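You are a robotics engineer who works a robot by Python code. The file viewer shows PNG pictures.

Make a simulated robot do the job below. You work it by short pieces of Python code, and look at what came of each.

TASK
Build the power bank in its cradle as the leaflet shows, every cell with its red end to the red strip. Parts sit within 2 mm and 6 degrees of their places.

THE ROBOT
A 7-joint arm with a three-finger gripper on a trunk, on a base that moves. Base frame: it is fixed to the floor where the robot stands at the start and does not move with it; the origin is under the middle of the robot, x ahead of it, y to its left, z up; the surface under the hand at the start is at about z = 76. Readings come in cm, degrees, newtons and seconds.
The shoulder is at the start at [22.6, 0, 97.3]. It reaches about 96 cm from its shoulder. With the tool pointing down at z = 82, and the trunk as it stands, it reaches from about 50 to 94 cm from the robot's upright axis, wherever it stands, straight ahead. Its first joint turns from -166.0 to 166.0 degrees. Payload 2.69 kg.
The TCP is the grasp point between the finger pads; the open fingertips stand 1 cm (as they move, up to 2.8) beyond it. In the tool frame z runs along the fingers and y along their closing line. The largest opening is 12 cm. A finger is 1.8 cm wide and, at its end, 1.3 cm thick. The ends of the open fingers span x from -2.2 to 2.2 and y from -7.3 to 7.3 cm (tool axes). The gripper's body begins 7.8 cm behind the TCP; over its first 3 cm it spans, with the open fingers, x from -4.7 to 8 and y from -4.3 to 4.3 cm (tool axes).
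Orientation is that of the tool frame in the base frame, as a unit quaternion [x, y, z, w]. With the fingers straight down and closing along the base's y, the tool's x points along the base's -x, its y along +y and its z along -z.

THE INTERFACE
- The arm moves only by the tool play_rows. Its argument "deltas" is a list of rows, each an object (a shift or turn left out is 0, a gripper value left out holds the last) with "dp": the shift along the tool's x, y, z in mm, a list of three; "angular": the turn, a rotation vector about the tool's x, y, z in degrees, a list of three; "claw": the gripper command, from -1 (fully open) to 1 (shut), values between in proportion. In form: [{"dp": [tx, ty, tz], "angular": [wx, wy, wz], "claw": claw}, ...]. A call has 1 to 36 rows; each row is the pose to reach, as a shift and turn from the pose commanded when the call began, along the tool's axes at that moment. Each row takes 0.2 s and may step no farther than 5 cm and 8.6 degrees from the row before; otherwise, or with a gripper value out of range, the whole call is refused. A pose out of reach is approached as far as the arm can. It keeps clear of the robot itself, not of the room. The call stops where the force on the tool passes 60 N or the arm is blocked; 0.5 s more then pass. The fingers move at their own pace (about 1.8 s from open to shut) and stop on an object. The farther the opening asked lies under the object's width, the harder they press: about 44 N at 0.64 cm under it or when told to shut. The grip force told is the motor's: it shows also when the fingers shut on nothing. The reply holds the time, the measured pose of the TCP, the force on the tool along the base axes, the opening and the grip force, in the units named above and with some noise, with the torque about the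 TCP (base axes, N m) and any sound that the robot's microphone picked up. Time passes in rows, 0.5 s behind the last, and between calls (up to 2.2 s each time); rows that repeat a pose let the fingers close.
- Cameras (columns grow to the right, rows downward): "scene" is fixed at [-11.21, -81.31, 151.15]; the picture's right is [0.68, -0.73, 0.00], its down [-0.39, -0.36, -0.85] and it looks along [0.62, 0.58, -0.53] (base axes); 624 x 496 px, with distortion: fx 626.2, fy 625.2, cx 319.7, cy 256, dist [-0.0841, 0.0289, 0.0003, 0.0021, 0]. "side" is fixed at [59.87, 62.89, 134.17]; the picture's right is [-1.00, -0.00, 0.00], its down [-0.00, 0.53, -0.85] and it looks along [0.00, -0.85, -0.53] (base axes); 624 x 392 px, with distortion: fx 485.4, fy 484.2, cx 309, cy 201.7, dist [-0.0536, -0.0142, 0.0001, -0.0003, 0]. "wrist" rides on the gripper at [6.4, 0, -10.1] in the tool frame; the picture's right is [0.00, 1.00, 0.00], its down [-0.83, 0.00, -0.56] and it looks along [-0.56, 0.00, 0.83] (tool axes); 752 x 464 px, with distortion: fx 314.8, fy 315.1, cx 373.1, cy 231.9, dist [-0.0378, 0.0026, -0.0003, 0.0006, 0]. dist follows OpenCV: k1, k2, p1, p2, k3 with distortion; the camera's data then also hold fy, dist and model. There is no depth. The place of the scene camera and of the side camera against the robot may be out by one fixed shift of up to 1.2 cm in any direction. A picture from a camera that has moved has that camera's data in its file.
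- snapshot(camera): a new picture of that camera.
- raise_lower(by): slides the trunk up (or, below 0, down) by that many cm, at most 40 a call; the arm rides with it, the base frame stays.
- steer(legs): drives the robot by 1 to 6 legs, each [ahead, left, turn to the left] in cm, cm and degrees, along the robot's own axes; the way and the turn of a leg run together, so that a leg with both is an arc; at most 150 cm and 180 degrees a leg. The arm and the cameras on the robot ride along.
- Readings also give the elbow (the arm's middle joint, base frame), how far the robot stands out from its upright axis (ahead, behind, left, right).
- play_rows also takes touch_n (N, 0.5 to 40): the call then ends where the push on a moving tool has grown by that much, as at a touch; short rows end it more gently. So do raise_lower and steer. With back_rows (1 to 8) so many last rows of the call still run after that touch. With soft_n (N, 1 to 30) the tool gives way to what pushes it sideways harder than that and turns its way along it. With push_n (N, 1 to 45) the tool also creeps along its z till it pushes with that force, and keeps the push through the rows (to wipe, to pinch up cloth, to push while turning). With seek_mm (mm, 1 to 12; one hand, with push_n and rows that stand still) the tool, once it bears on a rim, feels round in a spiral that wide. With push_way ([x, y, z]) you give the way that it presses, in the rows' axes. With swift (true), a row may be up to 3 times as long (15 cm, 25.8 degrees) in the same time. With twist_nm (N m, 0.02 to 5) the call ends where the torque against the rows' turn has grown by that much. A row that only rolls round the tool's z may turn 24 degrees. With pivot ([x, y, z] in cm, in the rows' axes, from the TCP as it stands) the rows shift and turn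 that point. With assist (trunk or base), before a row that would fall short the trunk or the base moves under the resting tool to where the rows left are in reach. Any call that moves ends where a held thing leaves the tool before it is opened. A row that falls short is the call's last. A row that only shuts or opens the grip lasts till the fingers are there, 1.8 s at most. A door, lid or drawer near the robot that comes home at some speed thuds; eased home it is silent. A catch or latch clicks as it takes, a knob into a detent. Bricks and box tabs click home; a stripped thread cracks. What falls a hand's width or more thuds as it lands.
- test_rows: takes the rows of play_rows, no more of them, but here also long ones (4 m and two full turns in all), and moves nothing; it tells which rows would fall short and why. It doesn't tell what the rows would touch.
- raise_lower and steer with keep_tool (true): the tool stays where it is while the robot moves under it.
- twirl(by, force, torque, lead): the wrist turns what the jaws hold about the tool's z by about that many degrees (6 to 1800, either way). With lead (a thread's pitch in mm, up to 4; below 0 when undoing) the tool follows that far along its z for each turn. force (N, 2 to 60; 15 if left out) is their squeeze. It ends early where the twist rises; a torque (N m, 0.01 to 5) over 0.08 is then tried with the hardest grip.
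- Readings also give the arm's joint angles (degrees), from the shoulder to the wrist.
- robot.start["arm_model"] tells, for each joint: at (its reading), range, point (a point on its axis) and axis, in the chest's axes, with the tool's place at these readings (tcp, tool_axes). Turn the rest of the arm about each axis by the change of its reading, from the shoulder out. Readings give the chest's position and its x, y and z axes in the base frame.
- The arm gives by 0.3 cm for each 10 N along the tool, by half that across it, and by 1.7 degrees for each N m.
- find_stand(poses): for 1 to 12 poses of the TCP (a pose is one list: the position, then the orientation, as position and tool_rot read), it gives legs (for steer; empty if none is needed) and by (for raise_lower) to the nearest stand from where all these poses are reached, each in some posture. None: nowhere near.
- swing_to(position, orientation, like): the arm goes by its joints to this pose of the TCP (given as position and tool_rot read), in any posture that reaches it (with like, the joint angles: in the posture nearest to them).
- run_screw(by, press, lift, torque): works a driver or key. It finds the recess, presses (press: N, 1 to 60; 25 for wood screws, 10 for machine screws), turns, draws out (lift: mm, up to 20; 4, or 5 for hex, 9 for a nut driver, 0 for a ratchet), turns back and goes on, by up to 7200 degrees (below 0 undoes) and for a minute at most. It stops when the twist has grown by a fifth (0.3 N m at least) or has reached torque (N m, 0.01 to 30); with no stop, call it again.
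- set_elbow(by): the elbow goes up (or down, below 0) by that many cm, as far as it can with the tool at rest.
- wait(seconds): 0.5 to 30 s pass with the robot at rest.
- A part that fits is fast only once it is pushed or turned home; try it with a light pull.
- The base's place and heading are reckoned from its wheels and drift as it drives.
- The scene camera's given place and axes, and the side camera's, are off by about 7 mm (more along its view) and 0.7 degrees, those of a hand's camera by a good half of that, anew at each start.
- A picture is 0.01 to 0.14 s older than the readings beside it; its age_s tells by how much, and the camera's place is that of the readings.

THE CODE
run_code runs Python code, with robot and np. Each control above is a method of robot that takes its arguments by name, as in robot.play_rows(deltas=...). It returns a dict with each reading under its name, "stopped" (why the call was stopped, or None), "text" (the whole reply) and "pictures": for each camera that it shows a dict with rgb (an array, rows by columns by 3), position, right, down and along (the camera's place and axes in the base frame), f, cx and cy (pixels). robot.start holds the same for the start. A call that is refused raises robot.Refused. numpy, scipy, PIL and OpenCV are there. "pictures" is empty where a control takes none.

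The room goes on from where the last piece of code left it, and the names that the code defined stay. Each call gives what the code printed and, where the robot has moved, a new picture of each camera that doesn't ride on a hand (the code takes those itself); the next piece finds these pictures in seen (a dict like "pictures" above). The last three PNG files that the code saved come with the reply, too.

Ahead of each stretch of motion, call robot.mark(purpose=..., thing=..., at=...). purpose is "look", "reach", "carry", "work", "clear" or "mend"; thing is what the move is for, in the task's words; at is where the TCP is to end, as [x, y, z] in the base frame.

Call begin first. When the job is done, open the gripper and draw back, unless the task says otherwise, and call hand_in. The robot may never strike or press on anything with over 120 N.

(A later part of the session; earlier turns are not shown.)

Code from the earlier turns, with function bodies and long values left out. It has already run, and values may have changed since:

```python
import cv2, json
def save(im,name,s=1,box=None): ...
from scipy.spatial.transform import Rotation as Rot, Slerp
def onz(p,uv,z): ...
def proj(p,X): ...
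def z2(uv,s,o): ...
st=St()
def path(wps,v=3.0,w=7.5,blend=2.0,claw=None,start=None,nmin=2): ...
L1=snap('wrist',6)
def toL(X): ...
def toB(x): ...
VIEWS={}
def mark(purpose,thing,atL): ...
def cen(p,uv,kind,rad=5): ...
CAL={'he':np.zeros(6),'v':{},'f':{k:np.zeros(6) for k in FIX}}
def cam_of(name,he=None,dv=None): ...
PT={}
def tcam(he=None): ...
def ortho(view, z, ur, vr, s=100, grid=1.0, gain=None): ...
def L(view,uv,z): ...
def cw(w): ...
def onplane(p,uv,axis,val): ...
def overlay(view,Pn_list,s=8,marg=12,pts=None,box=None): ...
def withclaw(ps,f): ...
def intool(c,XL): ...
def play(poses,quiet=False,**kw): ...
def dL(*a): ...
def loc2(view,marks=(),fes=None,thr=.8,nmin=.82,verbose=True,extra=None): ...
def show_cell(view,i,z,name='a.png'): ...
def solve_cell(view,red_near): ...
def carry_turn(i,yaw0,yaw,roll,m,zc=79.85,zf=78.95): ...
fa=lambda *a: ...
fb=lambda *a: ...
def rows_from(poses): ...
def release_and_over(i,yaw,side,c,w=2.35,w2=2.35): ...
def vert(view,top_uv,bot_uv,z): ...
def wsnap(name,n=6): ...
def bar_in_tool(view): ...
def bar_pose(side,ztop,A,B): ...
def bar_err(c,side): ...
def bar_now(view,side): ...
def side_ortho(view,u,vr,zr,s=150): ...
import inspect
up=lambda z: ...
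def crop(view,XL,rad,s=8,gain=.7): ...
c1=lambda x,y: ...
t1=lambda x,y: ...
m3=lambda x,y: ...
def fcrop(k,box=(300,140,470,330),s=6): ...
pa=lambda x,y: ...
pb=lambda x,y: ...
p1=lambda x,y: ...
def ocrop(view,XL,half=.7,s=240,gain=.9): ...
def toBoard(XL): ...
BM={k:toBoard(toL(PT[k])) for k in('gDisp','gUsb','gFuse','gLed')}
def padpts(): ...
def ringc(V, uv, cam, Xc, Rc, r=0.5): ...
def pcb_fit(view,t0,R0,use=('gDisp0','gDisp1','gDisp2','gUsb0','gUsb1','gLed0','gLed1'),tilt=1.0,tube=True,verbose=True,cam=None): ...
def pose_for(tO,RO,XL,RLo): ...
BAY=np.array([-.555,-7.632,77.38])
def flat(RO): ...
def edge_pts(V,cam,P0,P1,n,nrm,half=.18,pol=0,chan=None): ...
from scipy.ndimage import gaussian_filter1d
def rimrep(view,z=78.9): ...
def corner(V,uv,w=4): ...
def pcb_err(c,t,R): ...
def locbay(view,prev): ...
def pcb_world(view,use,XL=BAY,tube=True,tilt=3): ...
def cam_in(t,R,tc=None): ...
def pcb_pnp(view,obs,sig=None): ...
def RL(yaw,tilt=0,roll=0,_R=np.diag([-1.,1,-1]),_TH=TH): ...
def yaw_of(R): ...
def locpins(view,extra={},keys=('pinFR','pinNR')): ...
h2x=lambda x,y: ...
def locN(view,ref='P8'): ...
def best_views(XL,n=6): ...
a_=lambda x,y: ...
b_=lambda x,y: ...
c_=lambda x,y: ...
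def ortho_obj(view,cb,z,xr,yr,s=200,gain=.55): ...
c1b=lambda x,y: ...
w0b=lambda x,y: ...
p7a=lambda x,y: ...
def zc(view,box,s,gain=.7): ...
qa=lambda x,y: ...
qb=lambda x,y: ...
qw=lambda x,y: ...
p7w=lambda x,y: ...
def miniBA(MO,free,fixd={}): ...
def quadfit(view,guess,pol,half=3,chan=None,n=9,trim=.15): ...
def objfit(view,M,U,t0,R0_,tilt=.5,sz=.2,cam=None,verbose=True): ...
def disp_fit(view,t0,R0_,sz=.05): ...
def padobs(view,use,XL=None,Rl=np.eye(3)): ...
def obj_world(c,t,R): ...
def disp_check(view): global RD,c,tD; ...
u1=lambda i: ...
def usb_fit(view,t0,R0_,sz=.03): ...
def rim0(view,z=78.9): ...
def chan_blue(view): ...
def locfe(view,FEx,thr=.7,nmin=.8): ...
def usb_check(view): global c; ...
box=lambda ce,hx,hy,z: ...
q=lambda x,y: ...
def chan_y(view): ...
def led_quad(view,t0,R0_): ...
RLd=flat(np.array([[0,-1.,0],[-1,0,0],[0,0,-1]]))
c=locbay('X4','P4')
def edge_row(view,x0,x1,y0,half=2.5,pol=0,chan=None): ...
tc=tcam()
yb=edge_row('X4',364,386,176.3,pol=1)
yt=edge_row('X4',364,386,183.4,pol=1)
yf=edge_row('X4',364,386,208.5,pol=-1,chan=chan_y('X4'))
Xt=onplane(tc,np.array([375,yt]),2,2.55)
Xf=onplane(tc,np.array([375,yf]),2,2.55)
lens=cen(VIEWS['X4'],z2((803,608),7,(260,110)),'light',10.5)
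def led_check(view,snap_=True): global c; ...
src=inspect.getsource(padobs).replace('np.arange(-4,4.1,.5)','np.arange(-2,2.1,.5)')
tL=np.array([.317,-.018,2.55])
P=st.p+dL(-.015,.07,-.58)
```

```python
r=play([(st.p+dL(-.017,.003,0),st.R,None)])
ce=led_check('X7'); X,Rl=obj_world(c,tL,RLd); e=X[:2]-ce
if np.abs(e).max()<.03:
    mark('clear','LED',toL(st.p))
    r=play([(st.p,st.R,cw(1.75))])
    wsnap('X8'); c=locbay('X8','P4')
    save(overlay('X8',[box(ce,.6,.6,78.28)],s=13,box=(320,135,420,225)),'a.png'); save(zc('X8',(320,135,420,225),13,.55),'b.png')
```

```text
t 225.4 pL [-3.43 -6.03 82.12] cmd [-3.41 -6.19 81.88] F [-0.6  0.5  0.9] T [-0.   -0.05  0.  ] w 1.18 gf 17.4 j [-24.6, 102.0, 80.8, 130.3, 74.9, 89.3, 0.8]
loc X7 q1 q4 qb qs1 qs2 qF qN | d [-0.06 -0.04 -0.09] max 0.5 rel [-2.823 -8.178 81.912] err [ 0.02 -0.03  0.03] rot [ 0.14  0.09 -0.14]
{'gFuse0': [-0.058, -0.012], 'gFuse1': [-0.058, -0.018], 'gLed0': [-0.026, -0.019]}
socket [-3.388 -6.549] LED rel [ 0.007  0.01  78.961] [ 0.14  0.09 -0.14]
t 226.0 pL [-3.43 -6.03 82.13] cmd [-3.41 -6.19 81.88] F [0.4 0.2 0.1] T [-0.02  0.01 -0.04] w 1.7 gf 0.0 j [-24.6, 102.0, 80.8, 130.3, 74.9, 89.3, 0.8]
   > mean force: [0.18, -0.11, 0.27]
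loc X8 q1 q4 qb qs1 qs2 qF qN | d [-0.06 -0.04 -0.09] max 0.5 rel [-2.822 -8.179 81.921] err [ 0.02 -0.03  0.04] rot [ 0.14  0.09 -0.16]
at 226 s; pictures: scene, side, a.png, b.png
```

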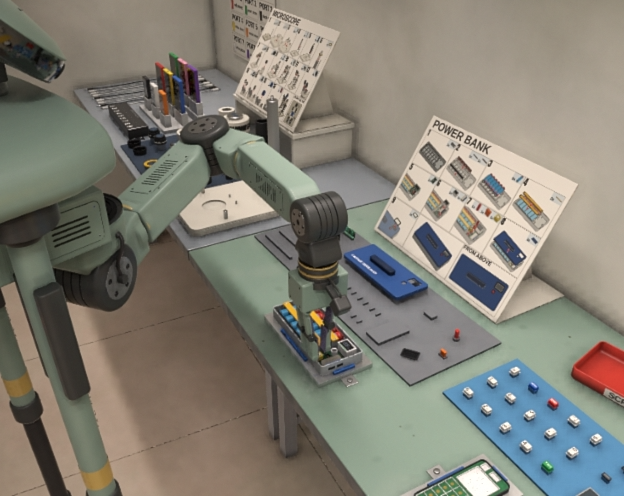

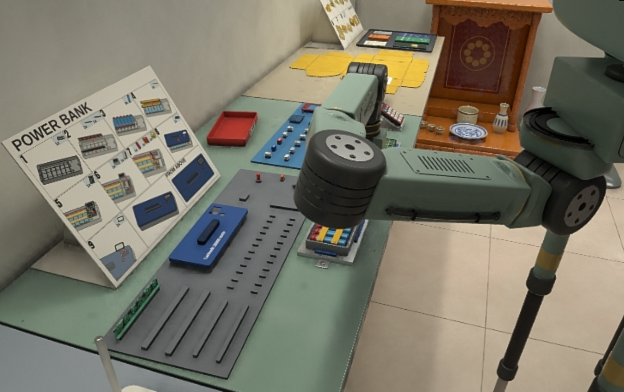

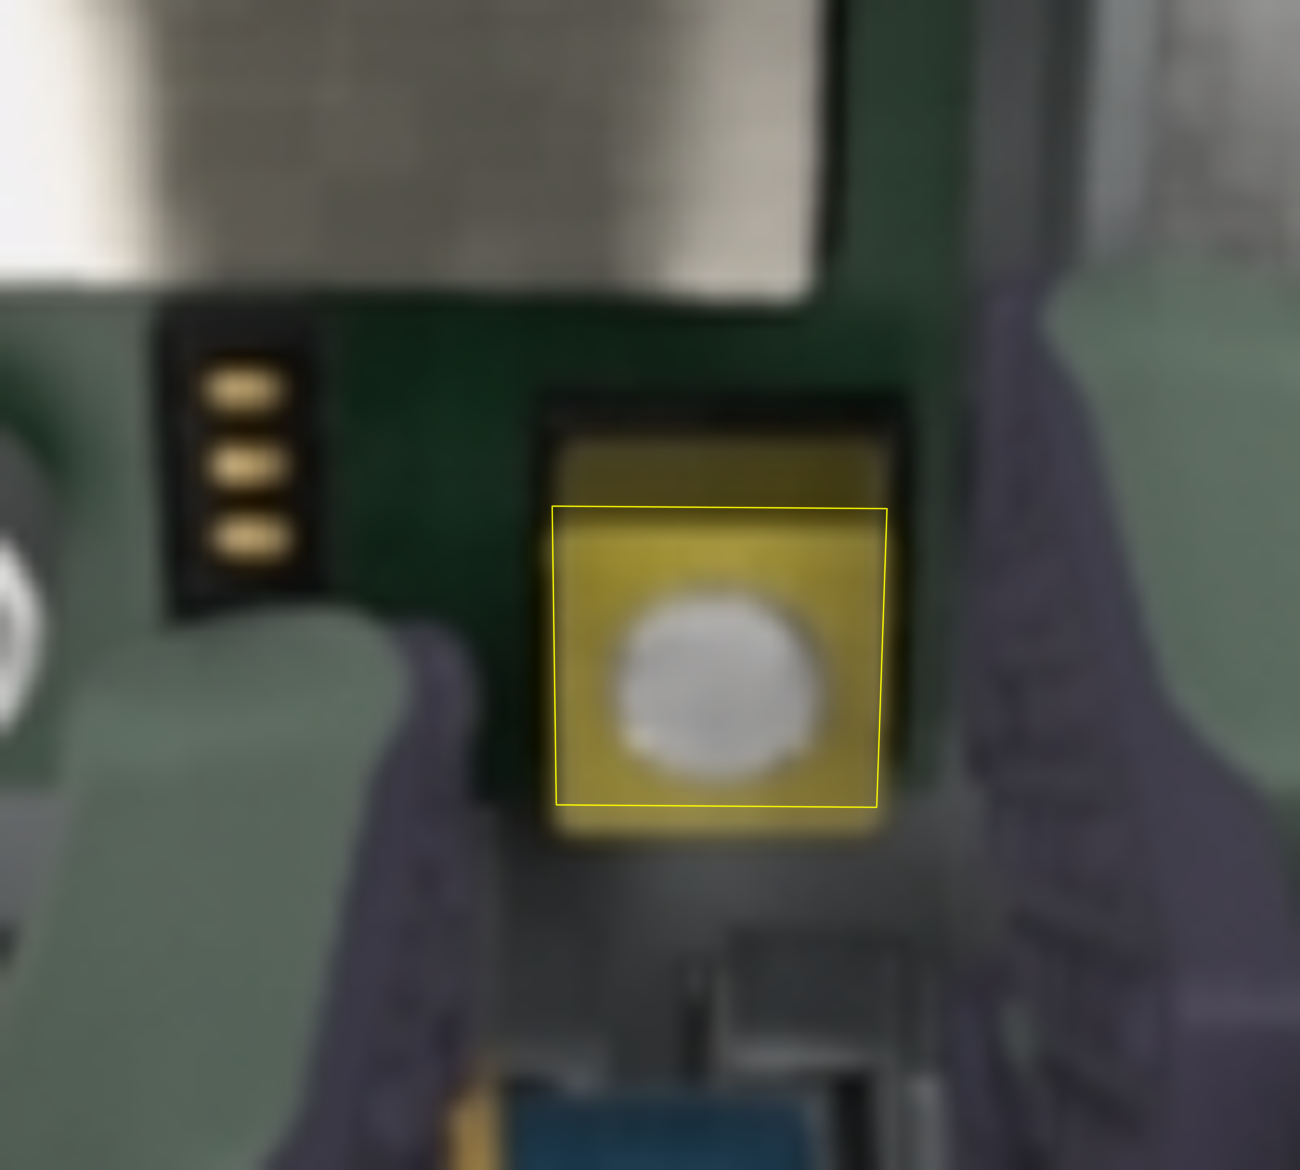

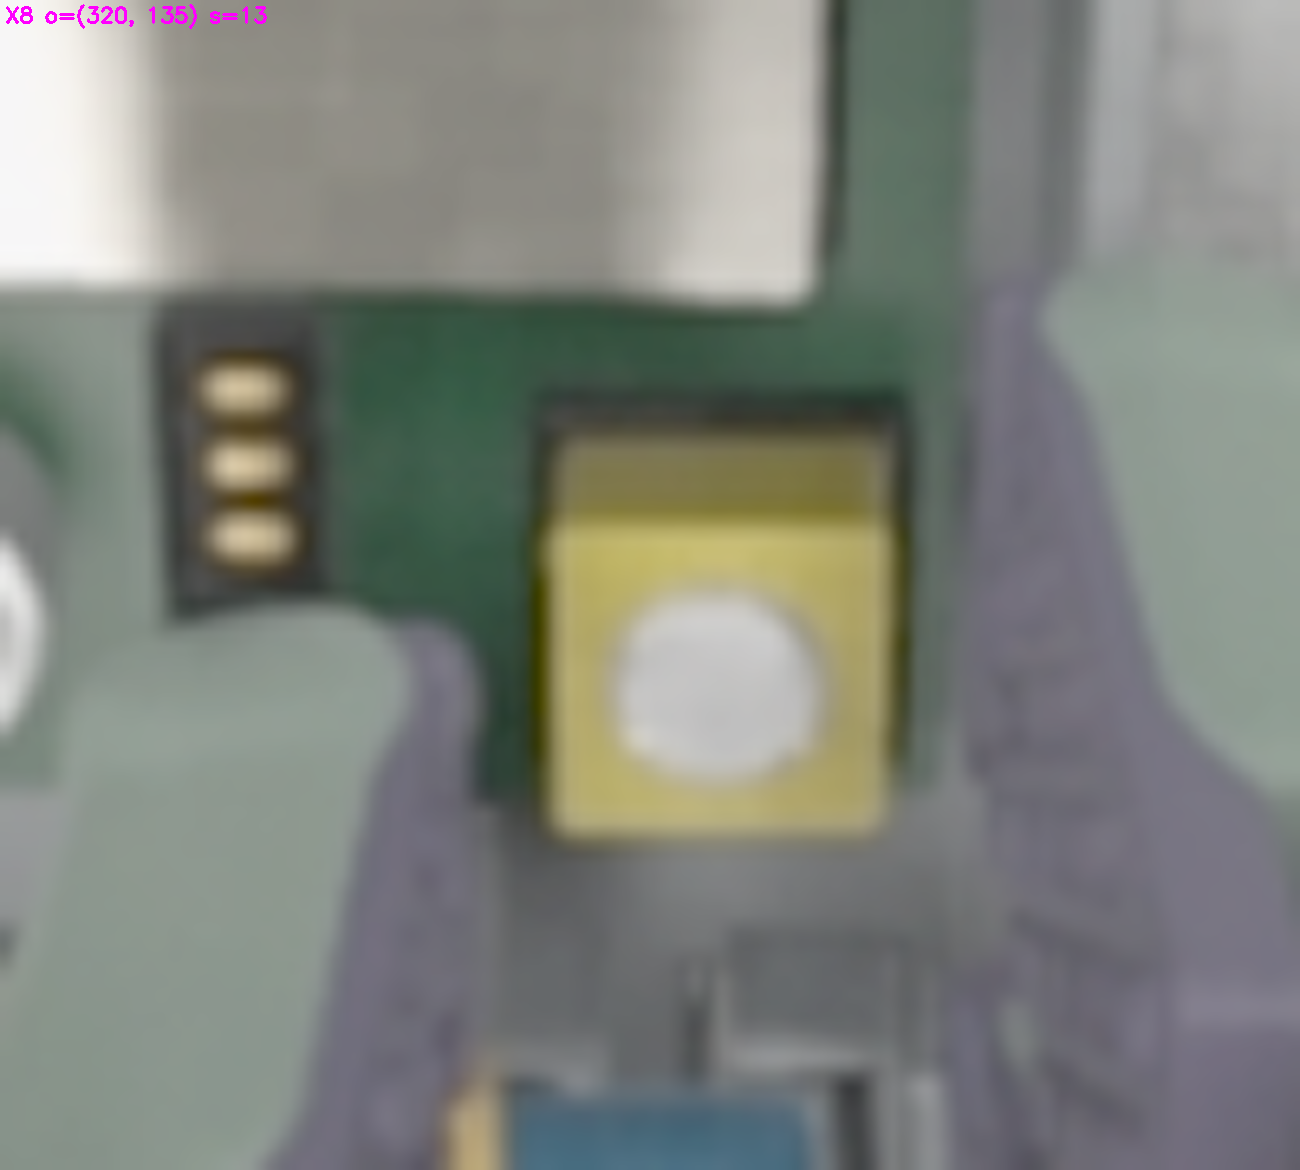

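```python
p0=st.p.copy(); Rp_=RL(90,-2)
Pp=toB([-3.07,-7.2,0])
mark('work','LED',[-3.07,-7.2,80.8])
r=play([(p0+dL(.1,-.3,.15),st.R,cw(1.0)),(np.r_[(p0+dL(.28,-.8,0))[:2],82.05],RL(90,-1),1.0),(np.r_[Pp[:2],82.0],Rp_,1.0),(np.r_[Pp[:2],81.65],Rp_,1.0)])
wsnap('X9'); c=locbay('X9','P4'); print('finger back',toL(c['tp']+c['tR']@np.array([-1.3,1.31,2.6])).round(2),'A end',toL(c['tp']+c['tR']@np.array([2.12,.5,2.6])).round(2))
if toL(c['tp']+c['tR']@np.array([-1.3,1.31,2.6]))[0]>-4.5:
    r=play(path([(np.r_[Pp[:2],80.78],Rp_)],v=.25),touch_n=14)
    wsnap('X10'); c=locbay('X10','P4')
    save(overlay('X10',[box(ce,.6,.6,78.28)],s=10,box=(310,130,440,250)),'a.png')
```

```text
t 227.2 pL [-3.04 -7.13 81.74] cmd [-3.07 -7.2  81.65] F [ 0.  -0.1 -0.3] T [0.02 0.01 0.01] w 0.01 gf 31.9 j [-23.9, 101.2, 81.1, 129.7, 75.7, 87.9, 0.7]
loc X9 q1 q4 qb qs1 qs2 qF | d [ 0.02  0.06 -0.05] max 0.5 rel [-2.497 -9.179 81.676] err [ 0.   -0.03  0.03] rot [ 0.25  0.02 -0.14]
finger back [-4.38 -6.01 79.04] A end [-3.57 -9.43 79.14]
t 228.5 pL [-2.89 -7.05 81.29] cmd [-3.07 -7.2  80.78] F [-0.5  0.4  6.7] T [0.04 0.02 0.03] w 0.01 gf 31.8 j [-23.8, 100.9, 81.9, 129.8, 76.5, 87.5, 0.6]
   > heard: snap
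loc X10 q1 q4 qb qs1 qs2 qF | d [-0.04 -0.01 -0.1 ] max 0.3 rel [-2.477 -9.179 81.123] err [ 0.02 -0.03  0.34] rot [ 0.36 -0.09 -0.15]
at 229 s; pictures: scene, side, a.png
```

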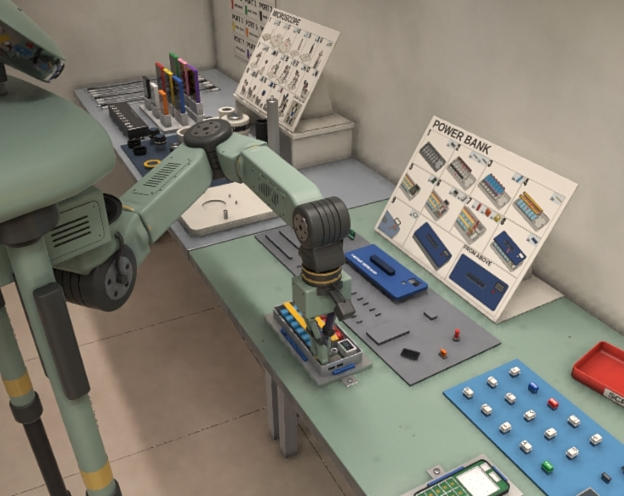

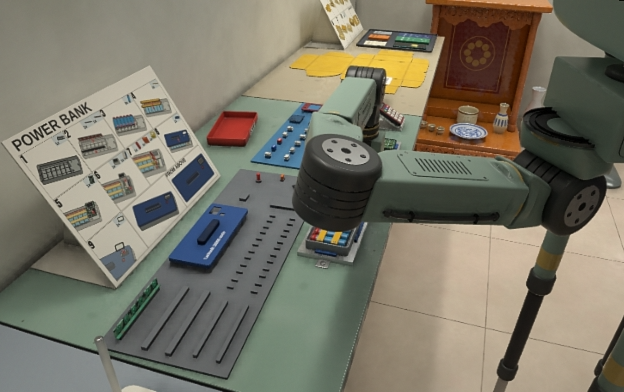

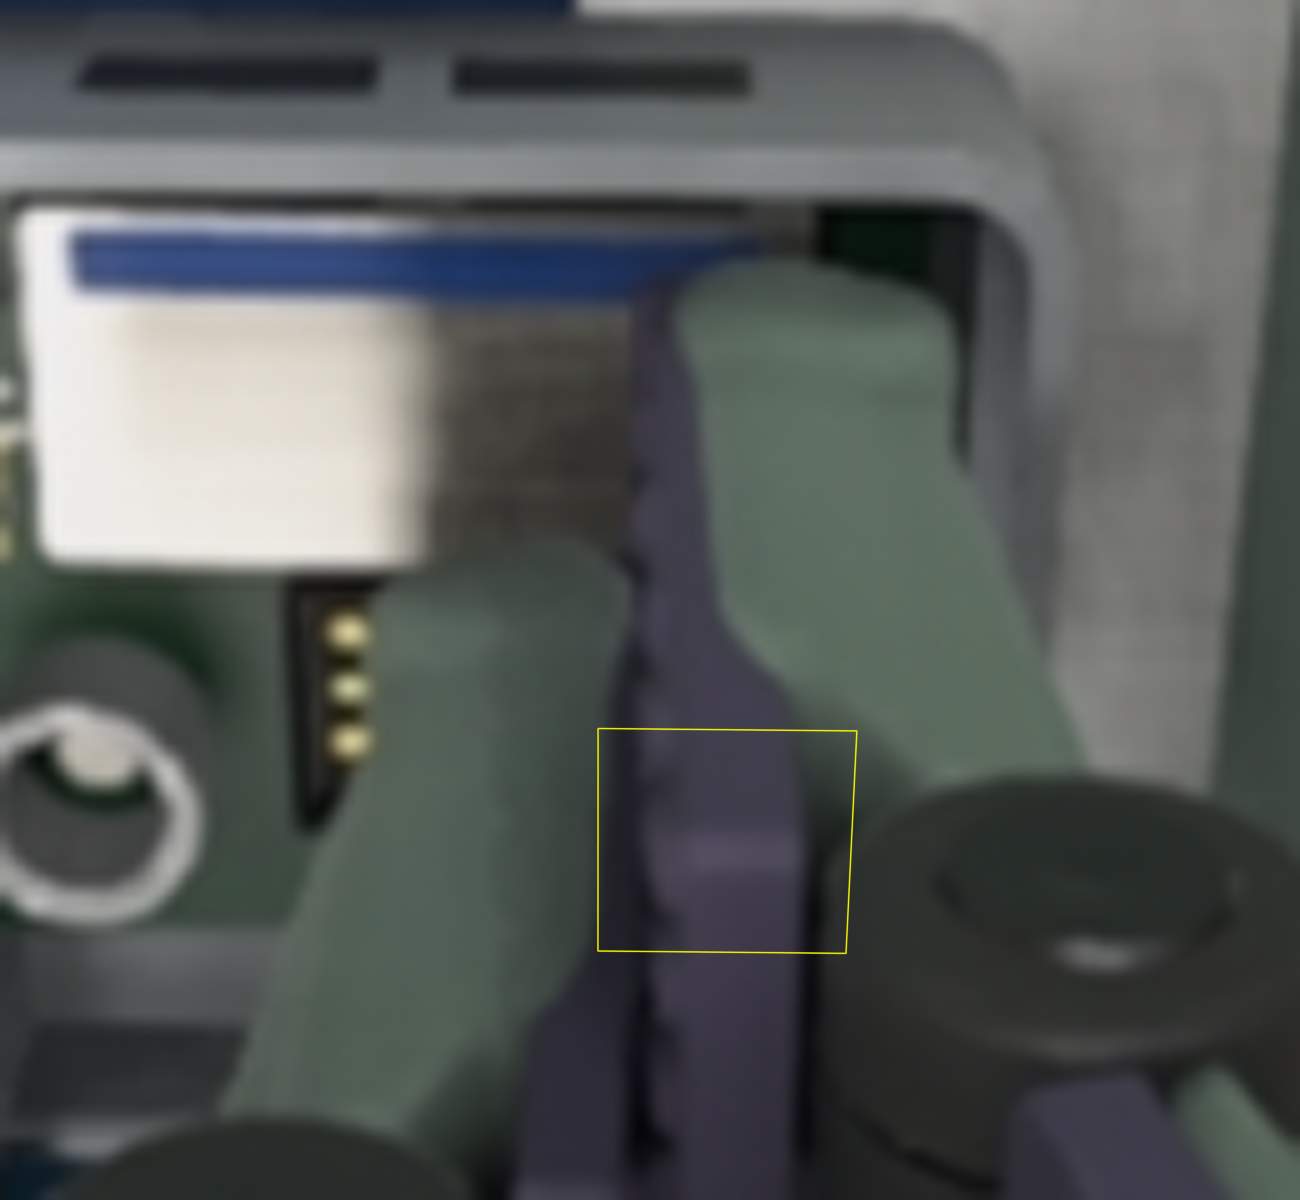

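```python
p0=st.p.copy()
mark('clear','LED',toL(p0)+[0,0,1.6])
r=play([(np.r_[p0[:2],z],st.R,None) for z in(80.92,81.02,81.1,81.2,81.45)])
FUS=np.array([17.12,-15.29,77.46]); Rg=RL(93); Ph=toB(FUS+[0,0,3.6])-Rg@np.array([-.645,-.03,0]); print(toL(Ph))
p0=st.p.copy()
ps=path([(p0+dL(.1,0,1.9),RL(90)),(p0+dL(4,-1.7,2.4),RL(90)),(Ph+dL(-3,1.2,1.7),Rg),(Ph,Rg)],v=2.6,blend=.7)
ps=withclaw(ps,lambda i,p:1.0 if p[0]<3 else cw(1.25))
print([toL(a[0]).round(1) for a in ps[:4]],len(ps))
mark('reach','fuse',toL(Ph)-[0,0,1.1])
r=play(ps)
wsnap('Y1'); c=cam_of('Y1'); save(VIEWS['Y1']['rgb'],'w.png',2); save(zc('Y1',(330,150,420,240),14),'a.png')
```

```text
t 230.0 pL [-3.03 -7.16 81.59] cmd [-3.07 -7.2  81.45] F [ 0.4 -0.1  0.6] T [ 0.02 -0.02  0.01] w 0.01 gf 32.2 j [-23.9, 101.1, 81.5, 129.8, 76.0, 87.7, 0.6]
[ 17.124 -15.936  81.06 ]
[array([-3. , -7.2, 82.3]), array([-1.8, -7.7, 83.5]), array([ 0.5, -8.7, 83.8]), array([ 2.9, -9.8, 83.7])] 11
t 232.6 pL [ 17.22 -15.86  81.29] cmd [ 17.12 -15.94  81.06] F [-0.3  0.7  0.6] T [ 0.02  0.02 -0.04] w 1.23 gf 0.1 j [1.1, 99.9, 90.2, 81.6, 79.8, 91.5, 21.4]
at 233 s; pictures: scene, side, w.png, a.png
```

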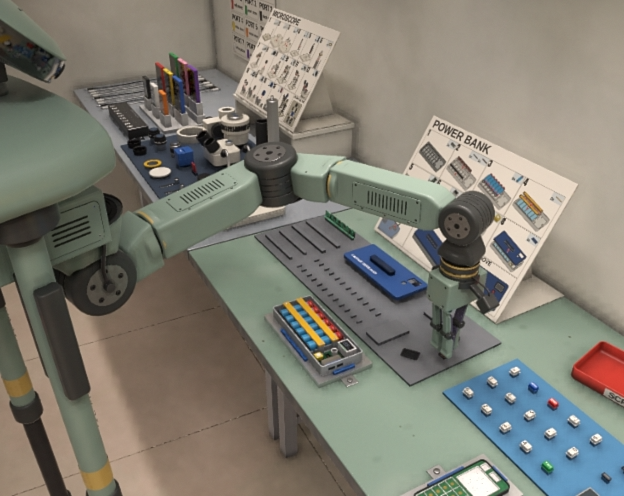

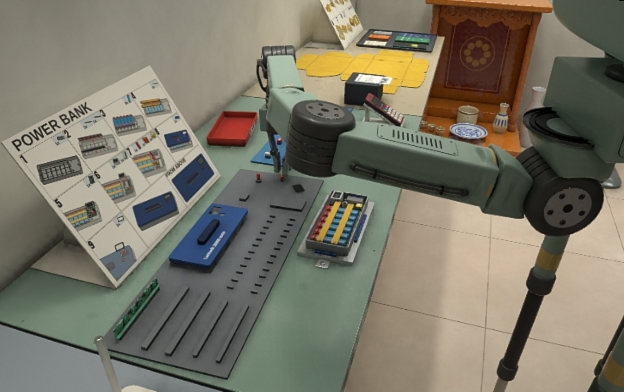

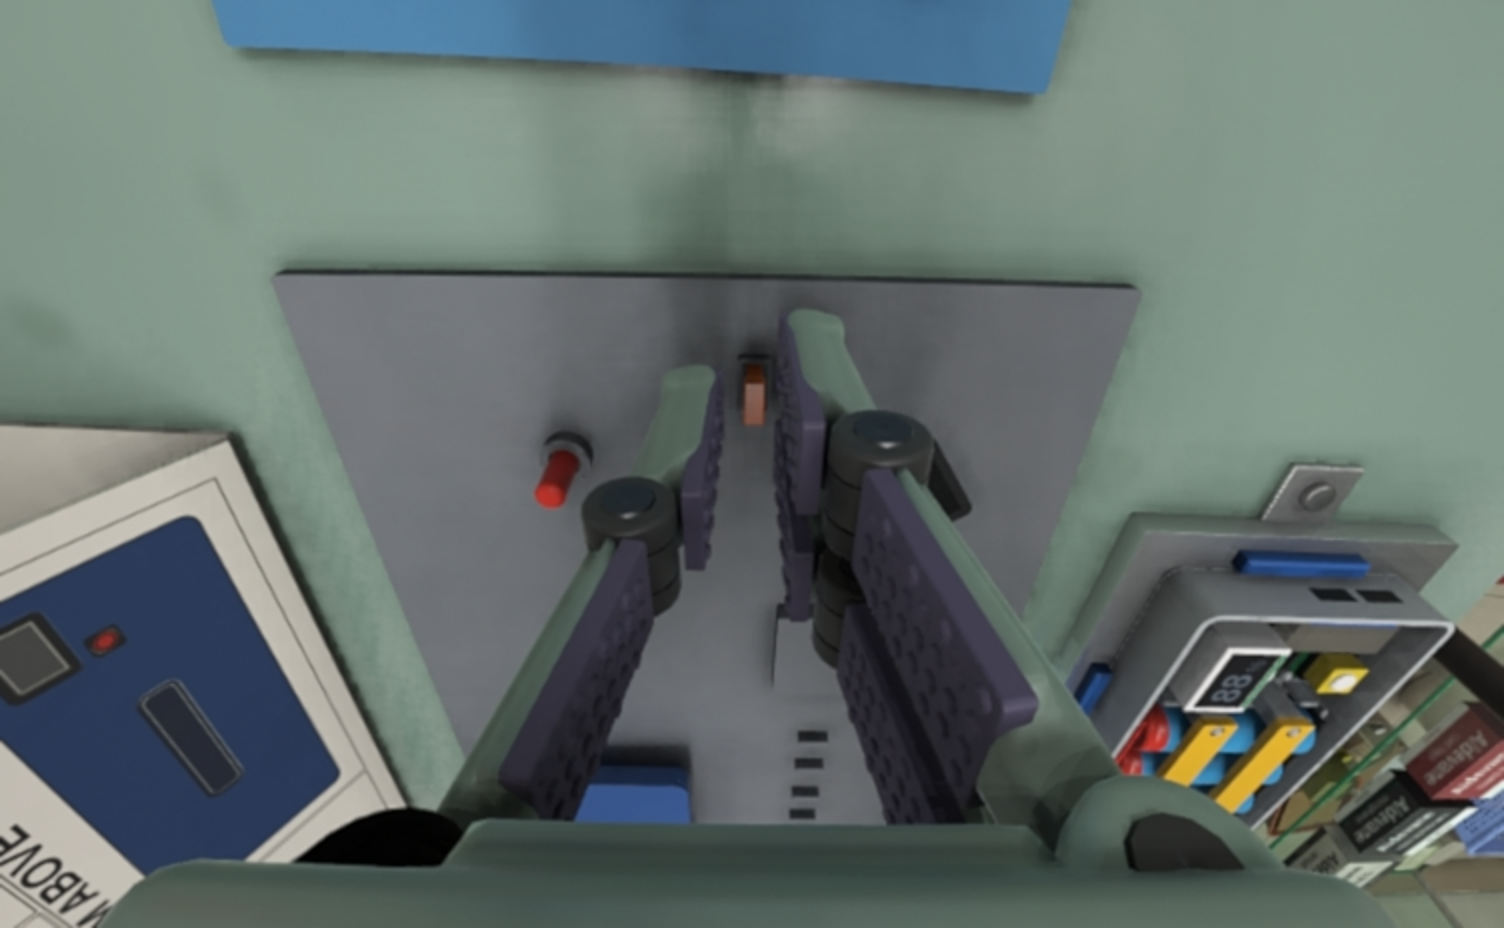

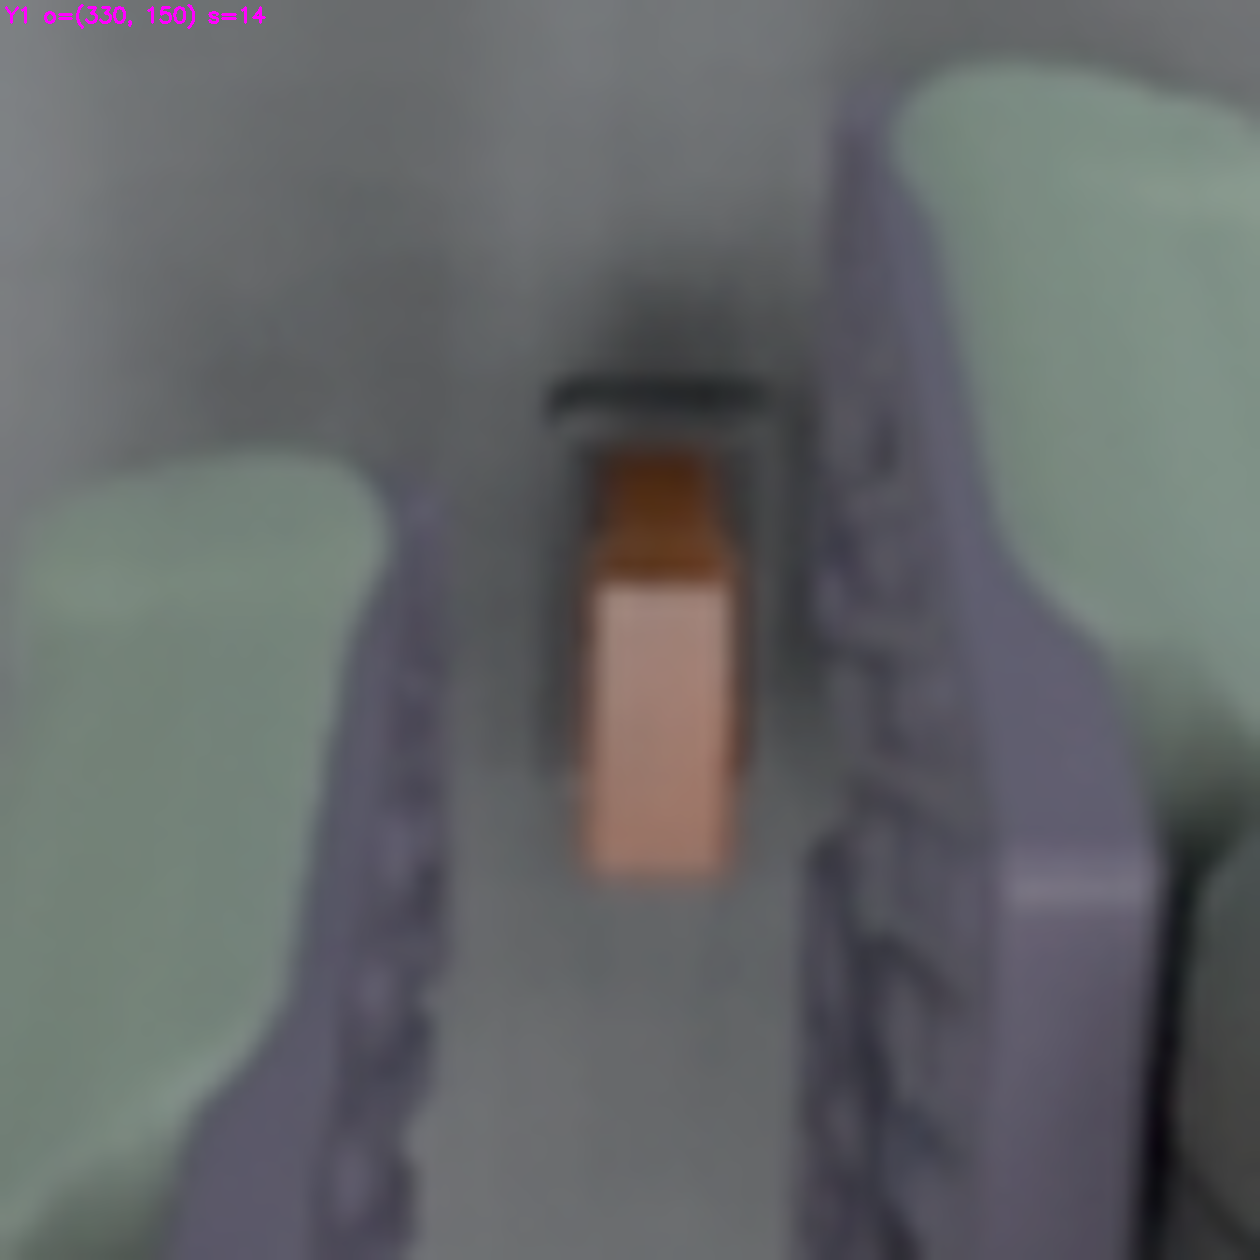

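```python
import inspect
from PIL import Image
im=VIEWS['Y1']['rgb'] if isinstance(VIEWS['Y1'],dict) else None
print(type(VIEWS['Y1']), VIEWS['Y1'].keys())
save(VIEWS['Y1']['rgb'],'a.png',2)
save(L1['rgb'][::-1,::-1],'b.png',2)
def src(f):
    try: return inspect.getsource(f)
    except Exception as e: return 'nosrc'
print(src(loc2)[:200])
```

```text
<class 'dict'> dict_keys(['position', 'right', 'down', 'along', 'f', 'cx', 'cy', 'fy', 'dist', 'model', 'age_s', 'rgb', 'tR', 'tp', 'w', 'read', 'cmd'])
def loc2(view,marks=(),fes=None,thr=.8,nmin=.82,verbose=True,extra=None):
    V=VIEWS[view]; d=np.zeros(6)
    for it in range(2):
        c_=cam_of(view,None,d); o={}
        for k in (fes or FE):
at 233 s; pictures: a.png, b.png
```

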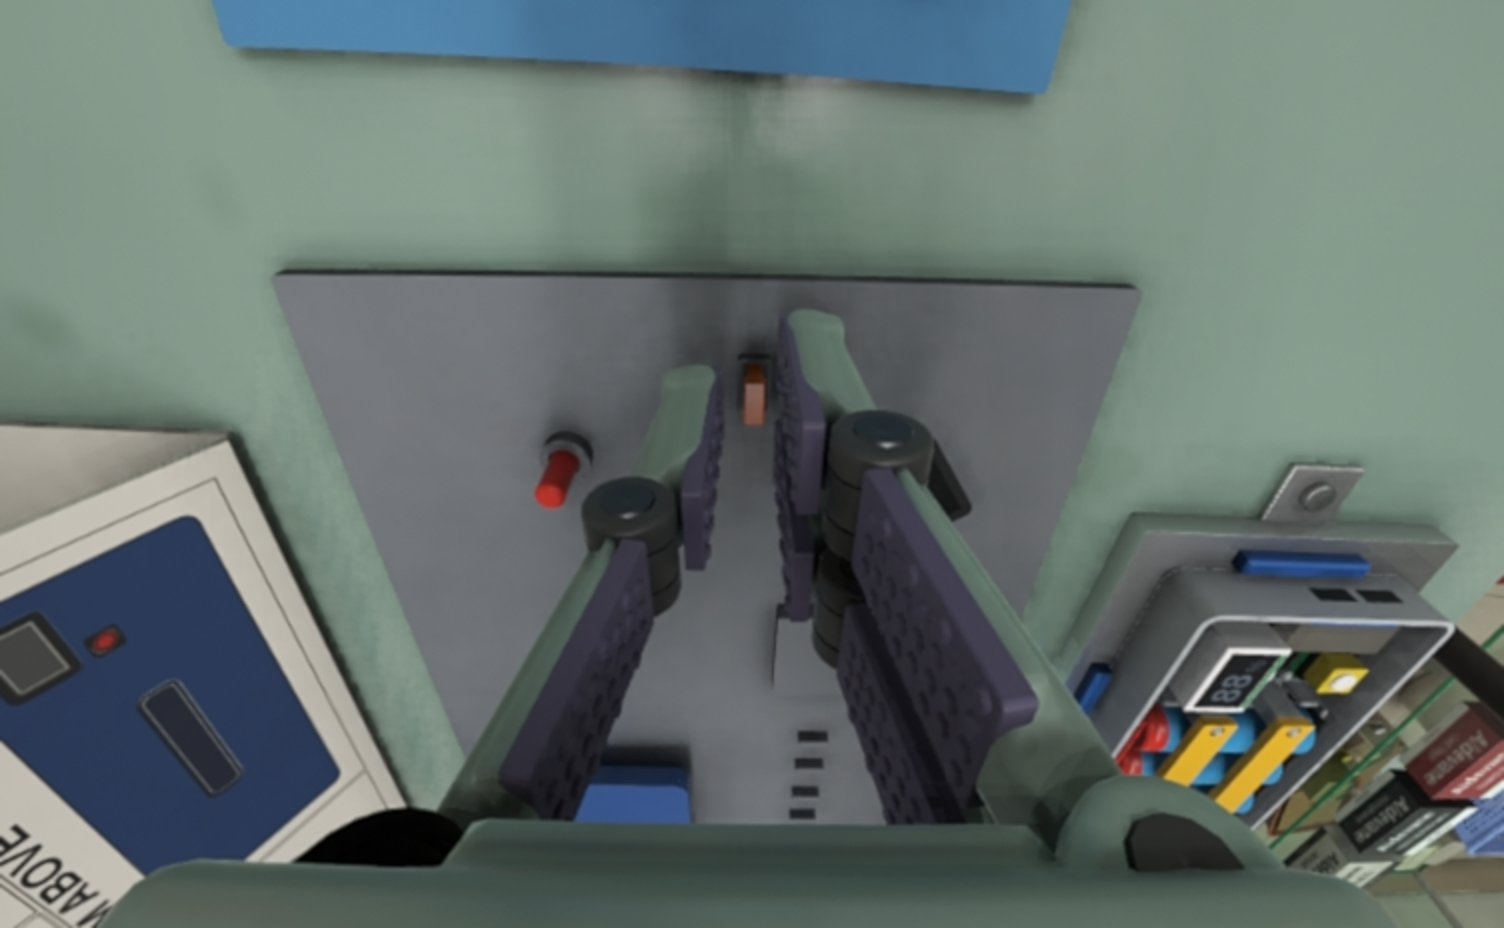

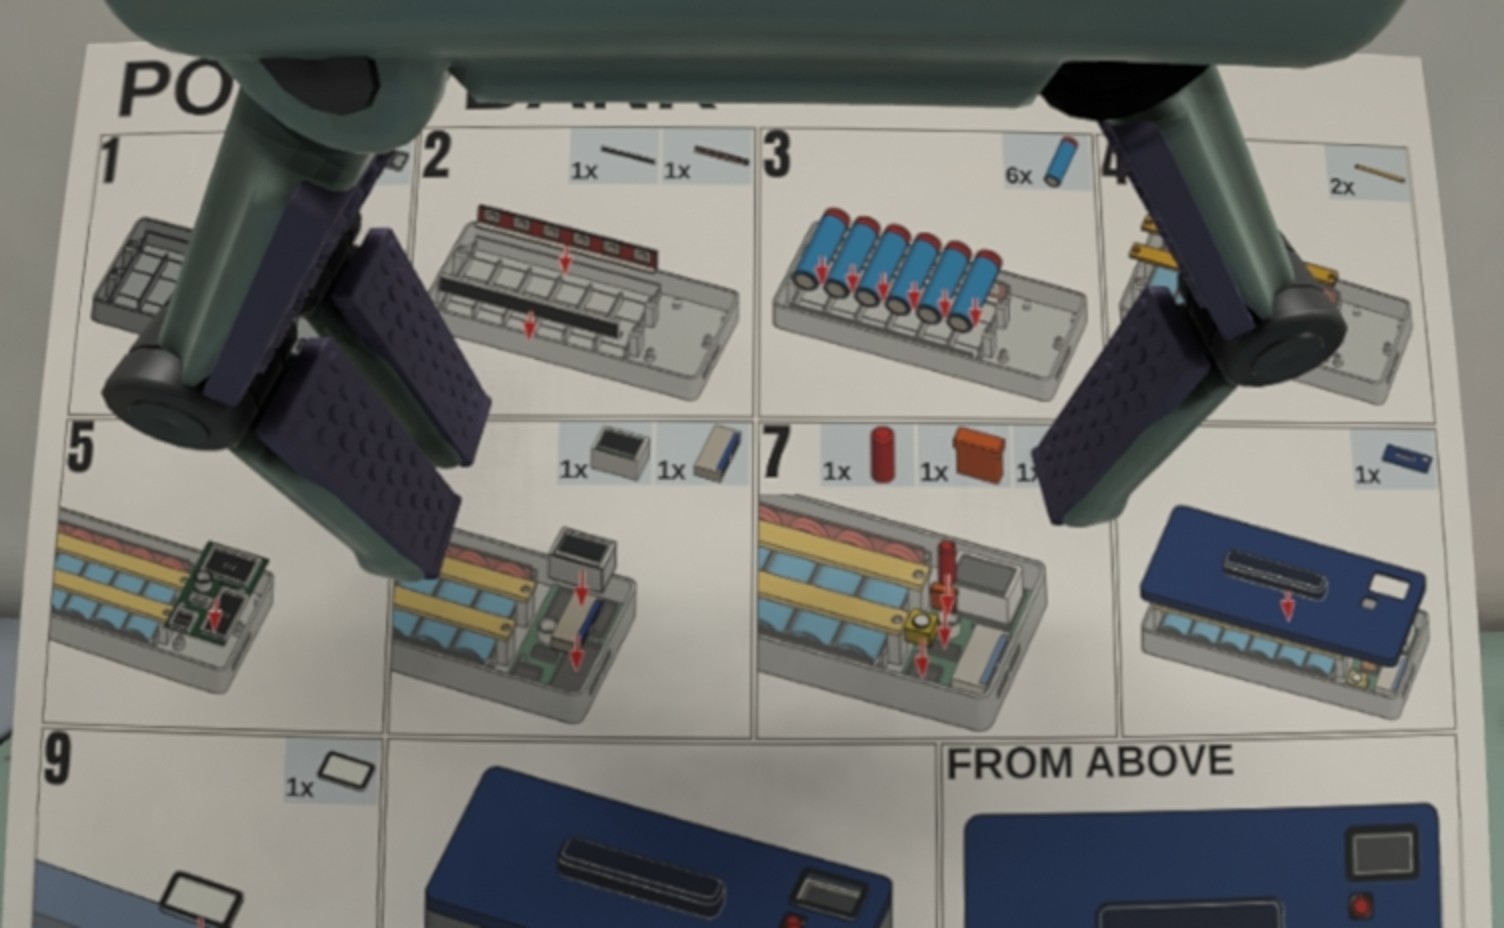

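```python
save(zc('Y1',(345,160,415,225),16,.7),'a.png')
```

```text
at 233 s; pictures: a.png
```

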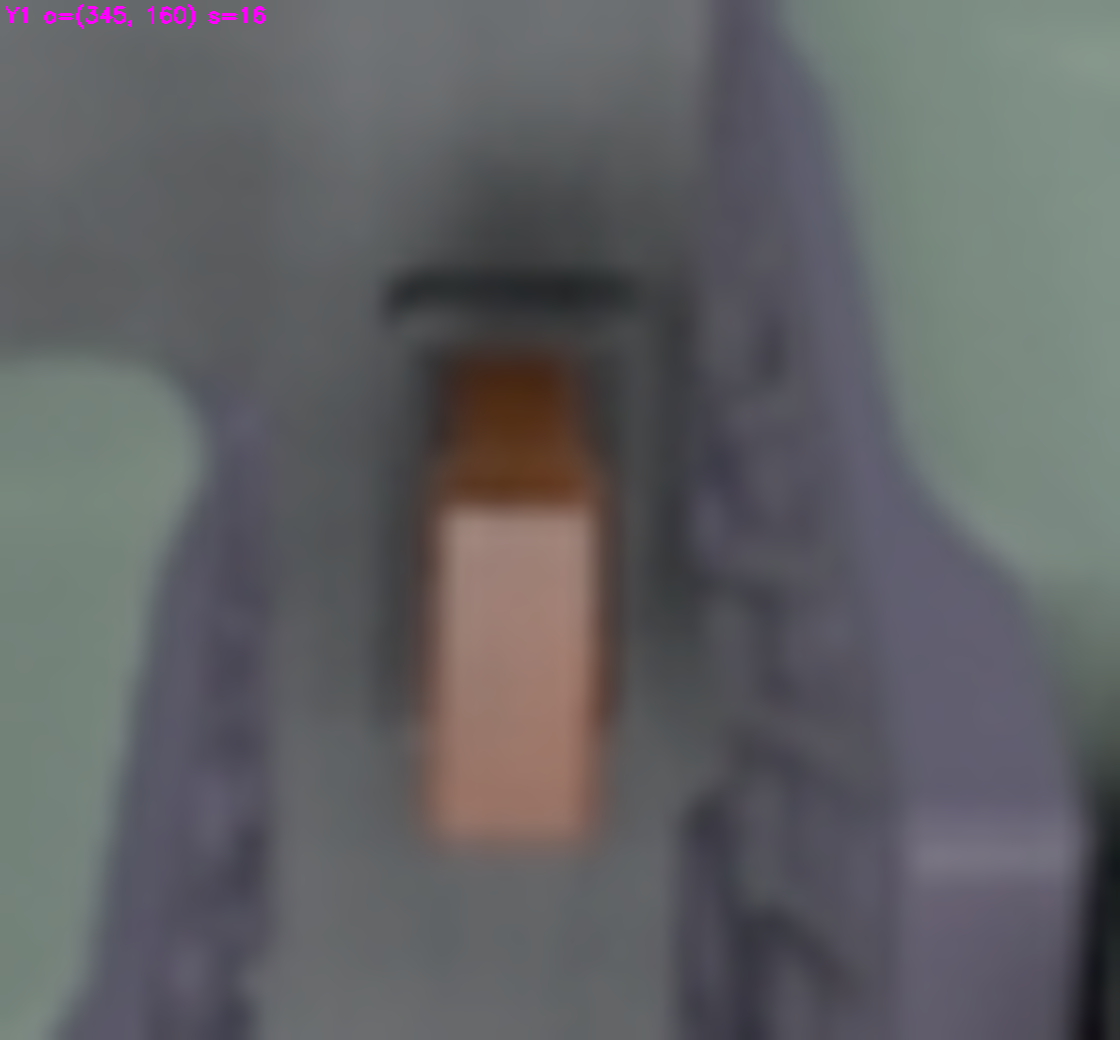

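```python
V=VIEWS['Y1']; CAL['v']['Y1']=np.zeros(6); c=cam_of('Y1')
for k in ['m_btn','bolt-','plate1','plate4','pinFR','pinNR','n3','m_fFL','m_fNL','m_fFR','m_fNR','z10']:
    print(k,toL(PT[k]).round(2),proj(c,PT[k]).round(1), (proj(c,PT[k])*2+.5).round(0))
g=[z2(a,16,(345,160)) for a in [(440,510),(595,510),(597,845),(425,845)]]
lum=V['rgb'].astype(np.float32)@np.array([.3,.59,.11],np.float32)
q=quadfit('Y1',g,-1,1.5,chan=lum); print(q.round(2))
print([L('Y1',a,77.46).round(3) for a in q])
save(zc('Y1',(250,200,310,265),10,.7),'a.png'); save(zc('Y1',(560,220,752,400),6,.7),'b.png')
```

```text
m_btn [ 22.18 -12.83  78.34] [272.  248.4] [544. 497.]
bolt- [ -0.57 -12.49  76.08] [656.8 247.8] [1314.  496.]
plate1 [  4.71 -11.23  76.64] [572.5 266.1] [1145.  533.]
plate4 [ -5.98 -11.24  76.64] [728.6 272.3] [1458.  545.]
pinFR [ 0.82 -4.86 79.1 ] [606.6 364.9] [1214.  730.]
pinNR [-1.96 -4.87 79.12] [645.  365.5] [1291.  731.]
n3 [  7.77 -18.18  76.27] [566.7 149.9] [1134.  300.]
m_fFL [ 17.34 -14.66  77.47] [368.5 213.7] [738. 428.]
m_fNL [ 16.83 -14.74  77.44] [378.7 212.6] [758. 426.]
m_fFR [ 17.4  -15.85  77.48] [368.5 192.6] [738. 386.]
m_fNR [ 16.92 -15.91  77.44] [378.4 191.5] [757. 384.]
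z10 [  1.07 -25.06  75.64] [770.8  -1.5] [1542.   -2.]
[[372.35 191.41]
 [381.7  191.45]
 [381.03 211.69]
 [371.68 211.72]]
[array([ 17.217, -15.913,  77.46 ]), array([ 16.766, -15.938,  77.46 ]), array([ 16.714, -14.808,  77.46 ]), array([ 17.184, -14.779,  77.46 ])]
at 233 s; pictures: a.png, b.png
```

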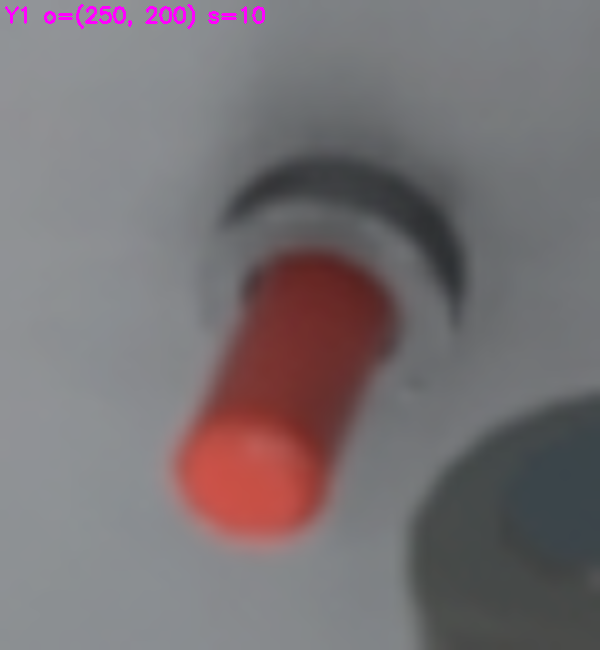

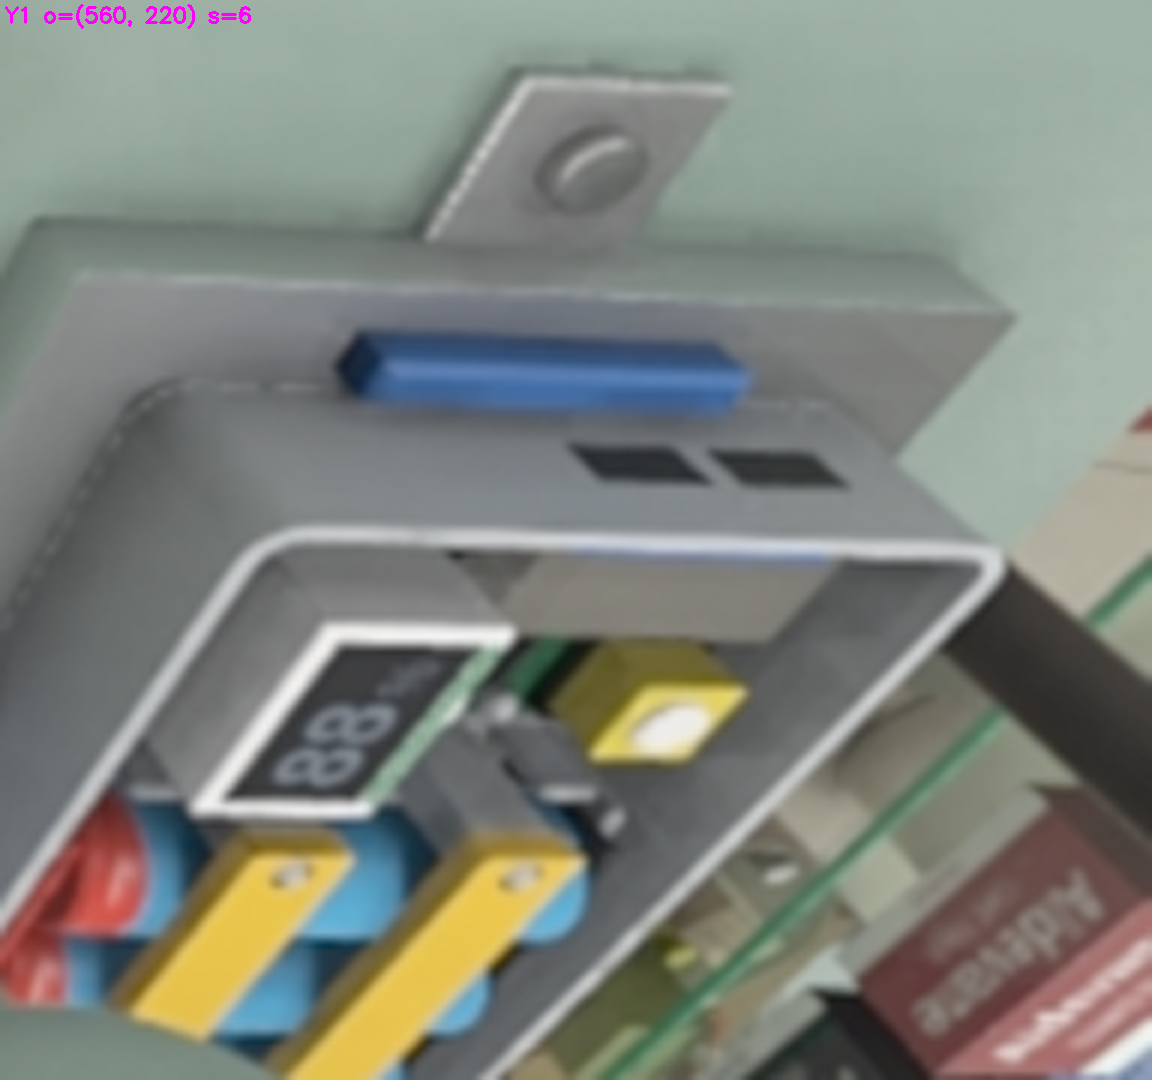

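```python
o6=(560,220)
ex={'m_btn':z2((251,475),10,(250,200)),'plate1':z2((76,273),6,o6),'plate4':z2((1017,316),6,o6),'pinFR':z2((291,876),6,o6),'pinNR':z2((521,878),6,o6),'bolt-':z2((597,169),6,o6),'n3':h2x(1141,290)}
c=loc2('Y1',[],['spot'],extra=ex,thr=1.0)
print(toL(c['tp']).round(3))
Q=np.array([L('Y1',a,77.46) for a in q]); print(Q.round(3), Q.mean(0).round(3))
print('in tool',intool(c,Q.mean(0)).round(3))
d=(Q[2]+Q[3]-Q[0]-Q[1]); print('yaw',np.degrees(np.arctan2(-d[0],d[1])))
for k in ex: print(k,(proj(c,PT[k])-ex[k]).round(1))
```

```text
loc Y1 m_btn plate4 pinFR pinNR bolt- | d [ 0.14 -0.    0.03] max 1.0 rel [ 17.82  -17.858  81.171] err [0.13 0.03 0.11] rot [0.06 0.33 0.04]
[ 17.25  -15.908  81.171]
[[ 17.349 -15.866  77.46 ]
 [ 16.897 -15.892  77.46 ]
 [ 16.842 -14.761  77.46 ]
 [ 17.313 -14.73   77.46 ]] [ 17.1   -15.312  77.46 ]
in tool [-0.598  0.097  3.713]
yaw 2.2654152603826496
m_btn [-0.2  0.4]
plate1 [2.1 0.9]
plate4 [1.  0.3]
pinFR [-0.  -0.7]
pinNR [-0.  -0.4]
bolt- [-0.6  0.2]
n3 [-1.  5.]
at 233 s; pictures: none, as the robot has not moved
```

```python
tgt=st.p+c['tR']@(intool(c,Q.mean(0))-np.array([-.645,-.03,2.46]))
mark('reach','fuse',toL(tgt))
r=play(path([(tgt,RL(92.5))],v=.6),touch_n=3)
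wsnap('Y2'); save(zc('Y2',(335,165,415,240),14,.7),'a.png'); save(VIEWS['Y2']['rgb'],'b.png',2)
```

```text
t 233.7 pL [ 17.   -15.79  80.1 ] cmd [ 16.99 -15.99  79.81] F [-0.2 -0.3 -0.5] T [-0.02  0.02  0.01] w 1.23 gf 0.2 j [0.9, 99.1, 91.0, 82.6, 80.6, 90.4, 21.3]
at 234 s; pictures: scene, side, a.png, b.png
```

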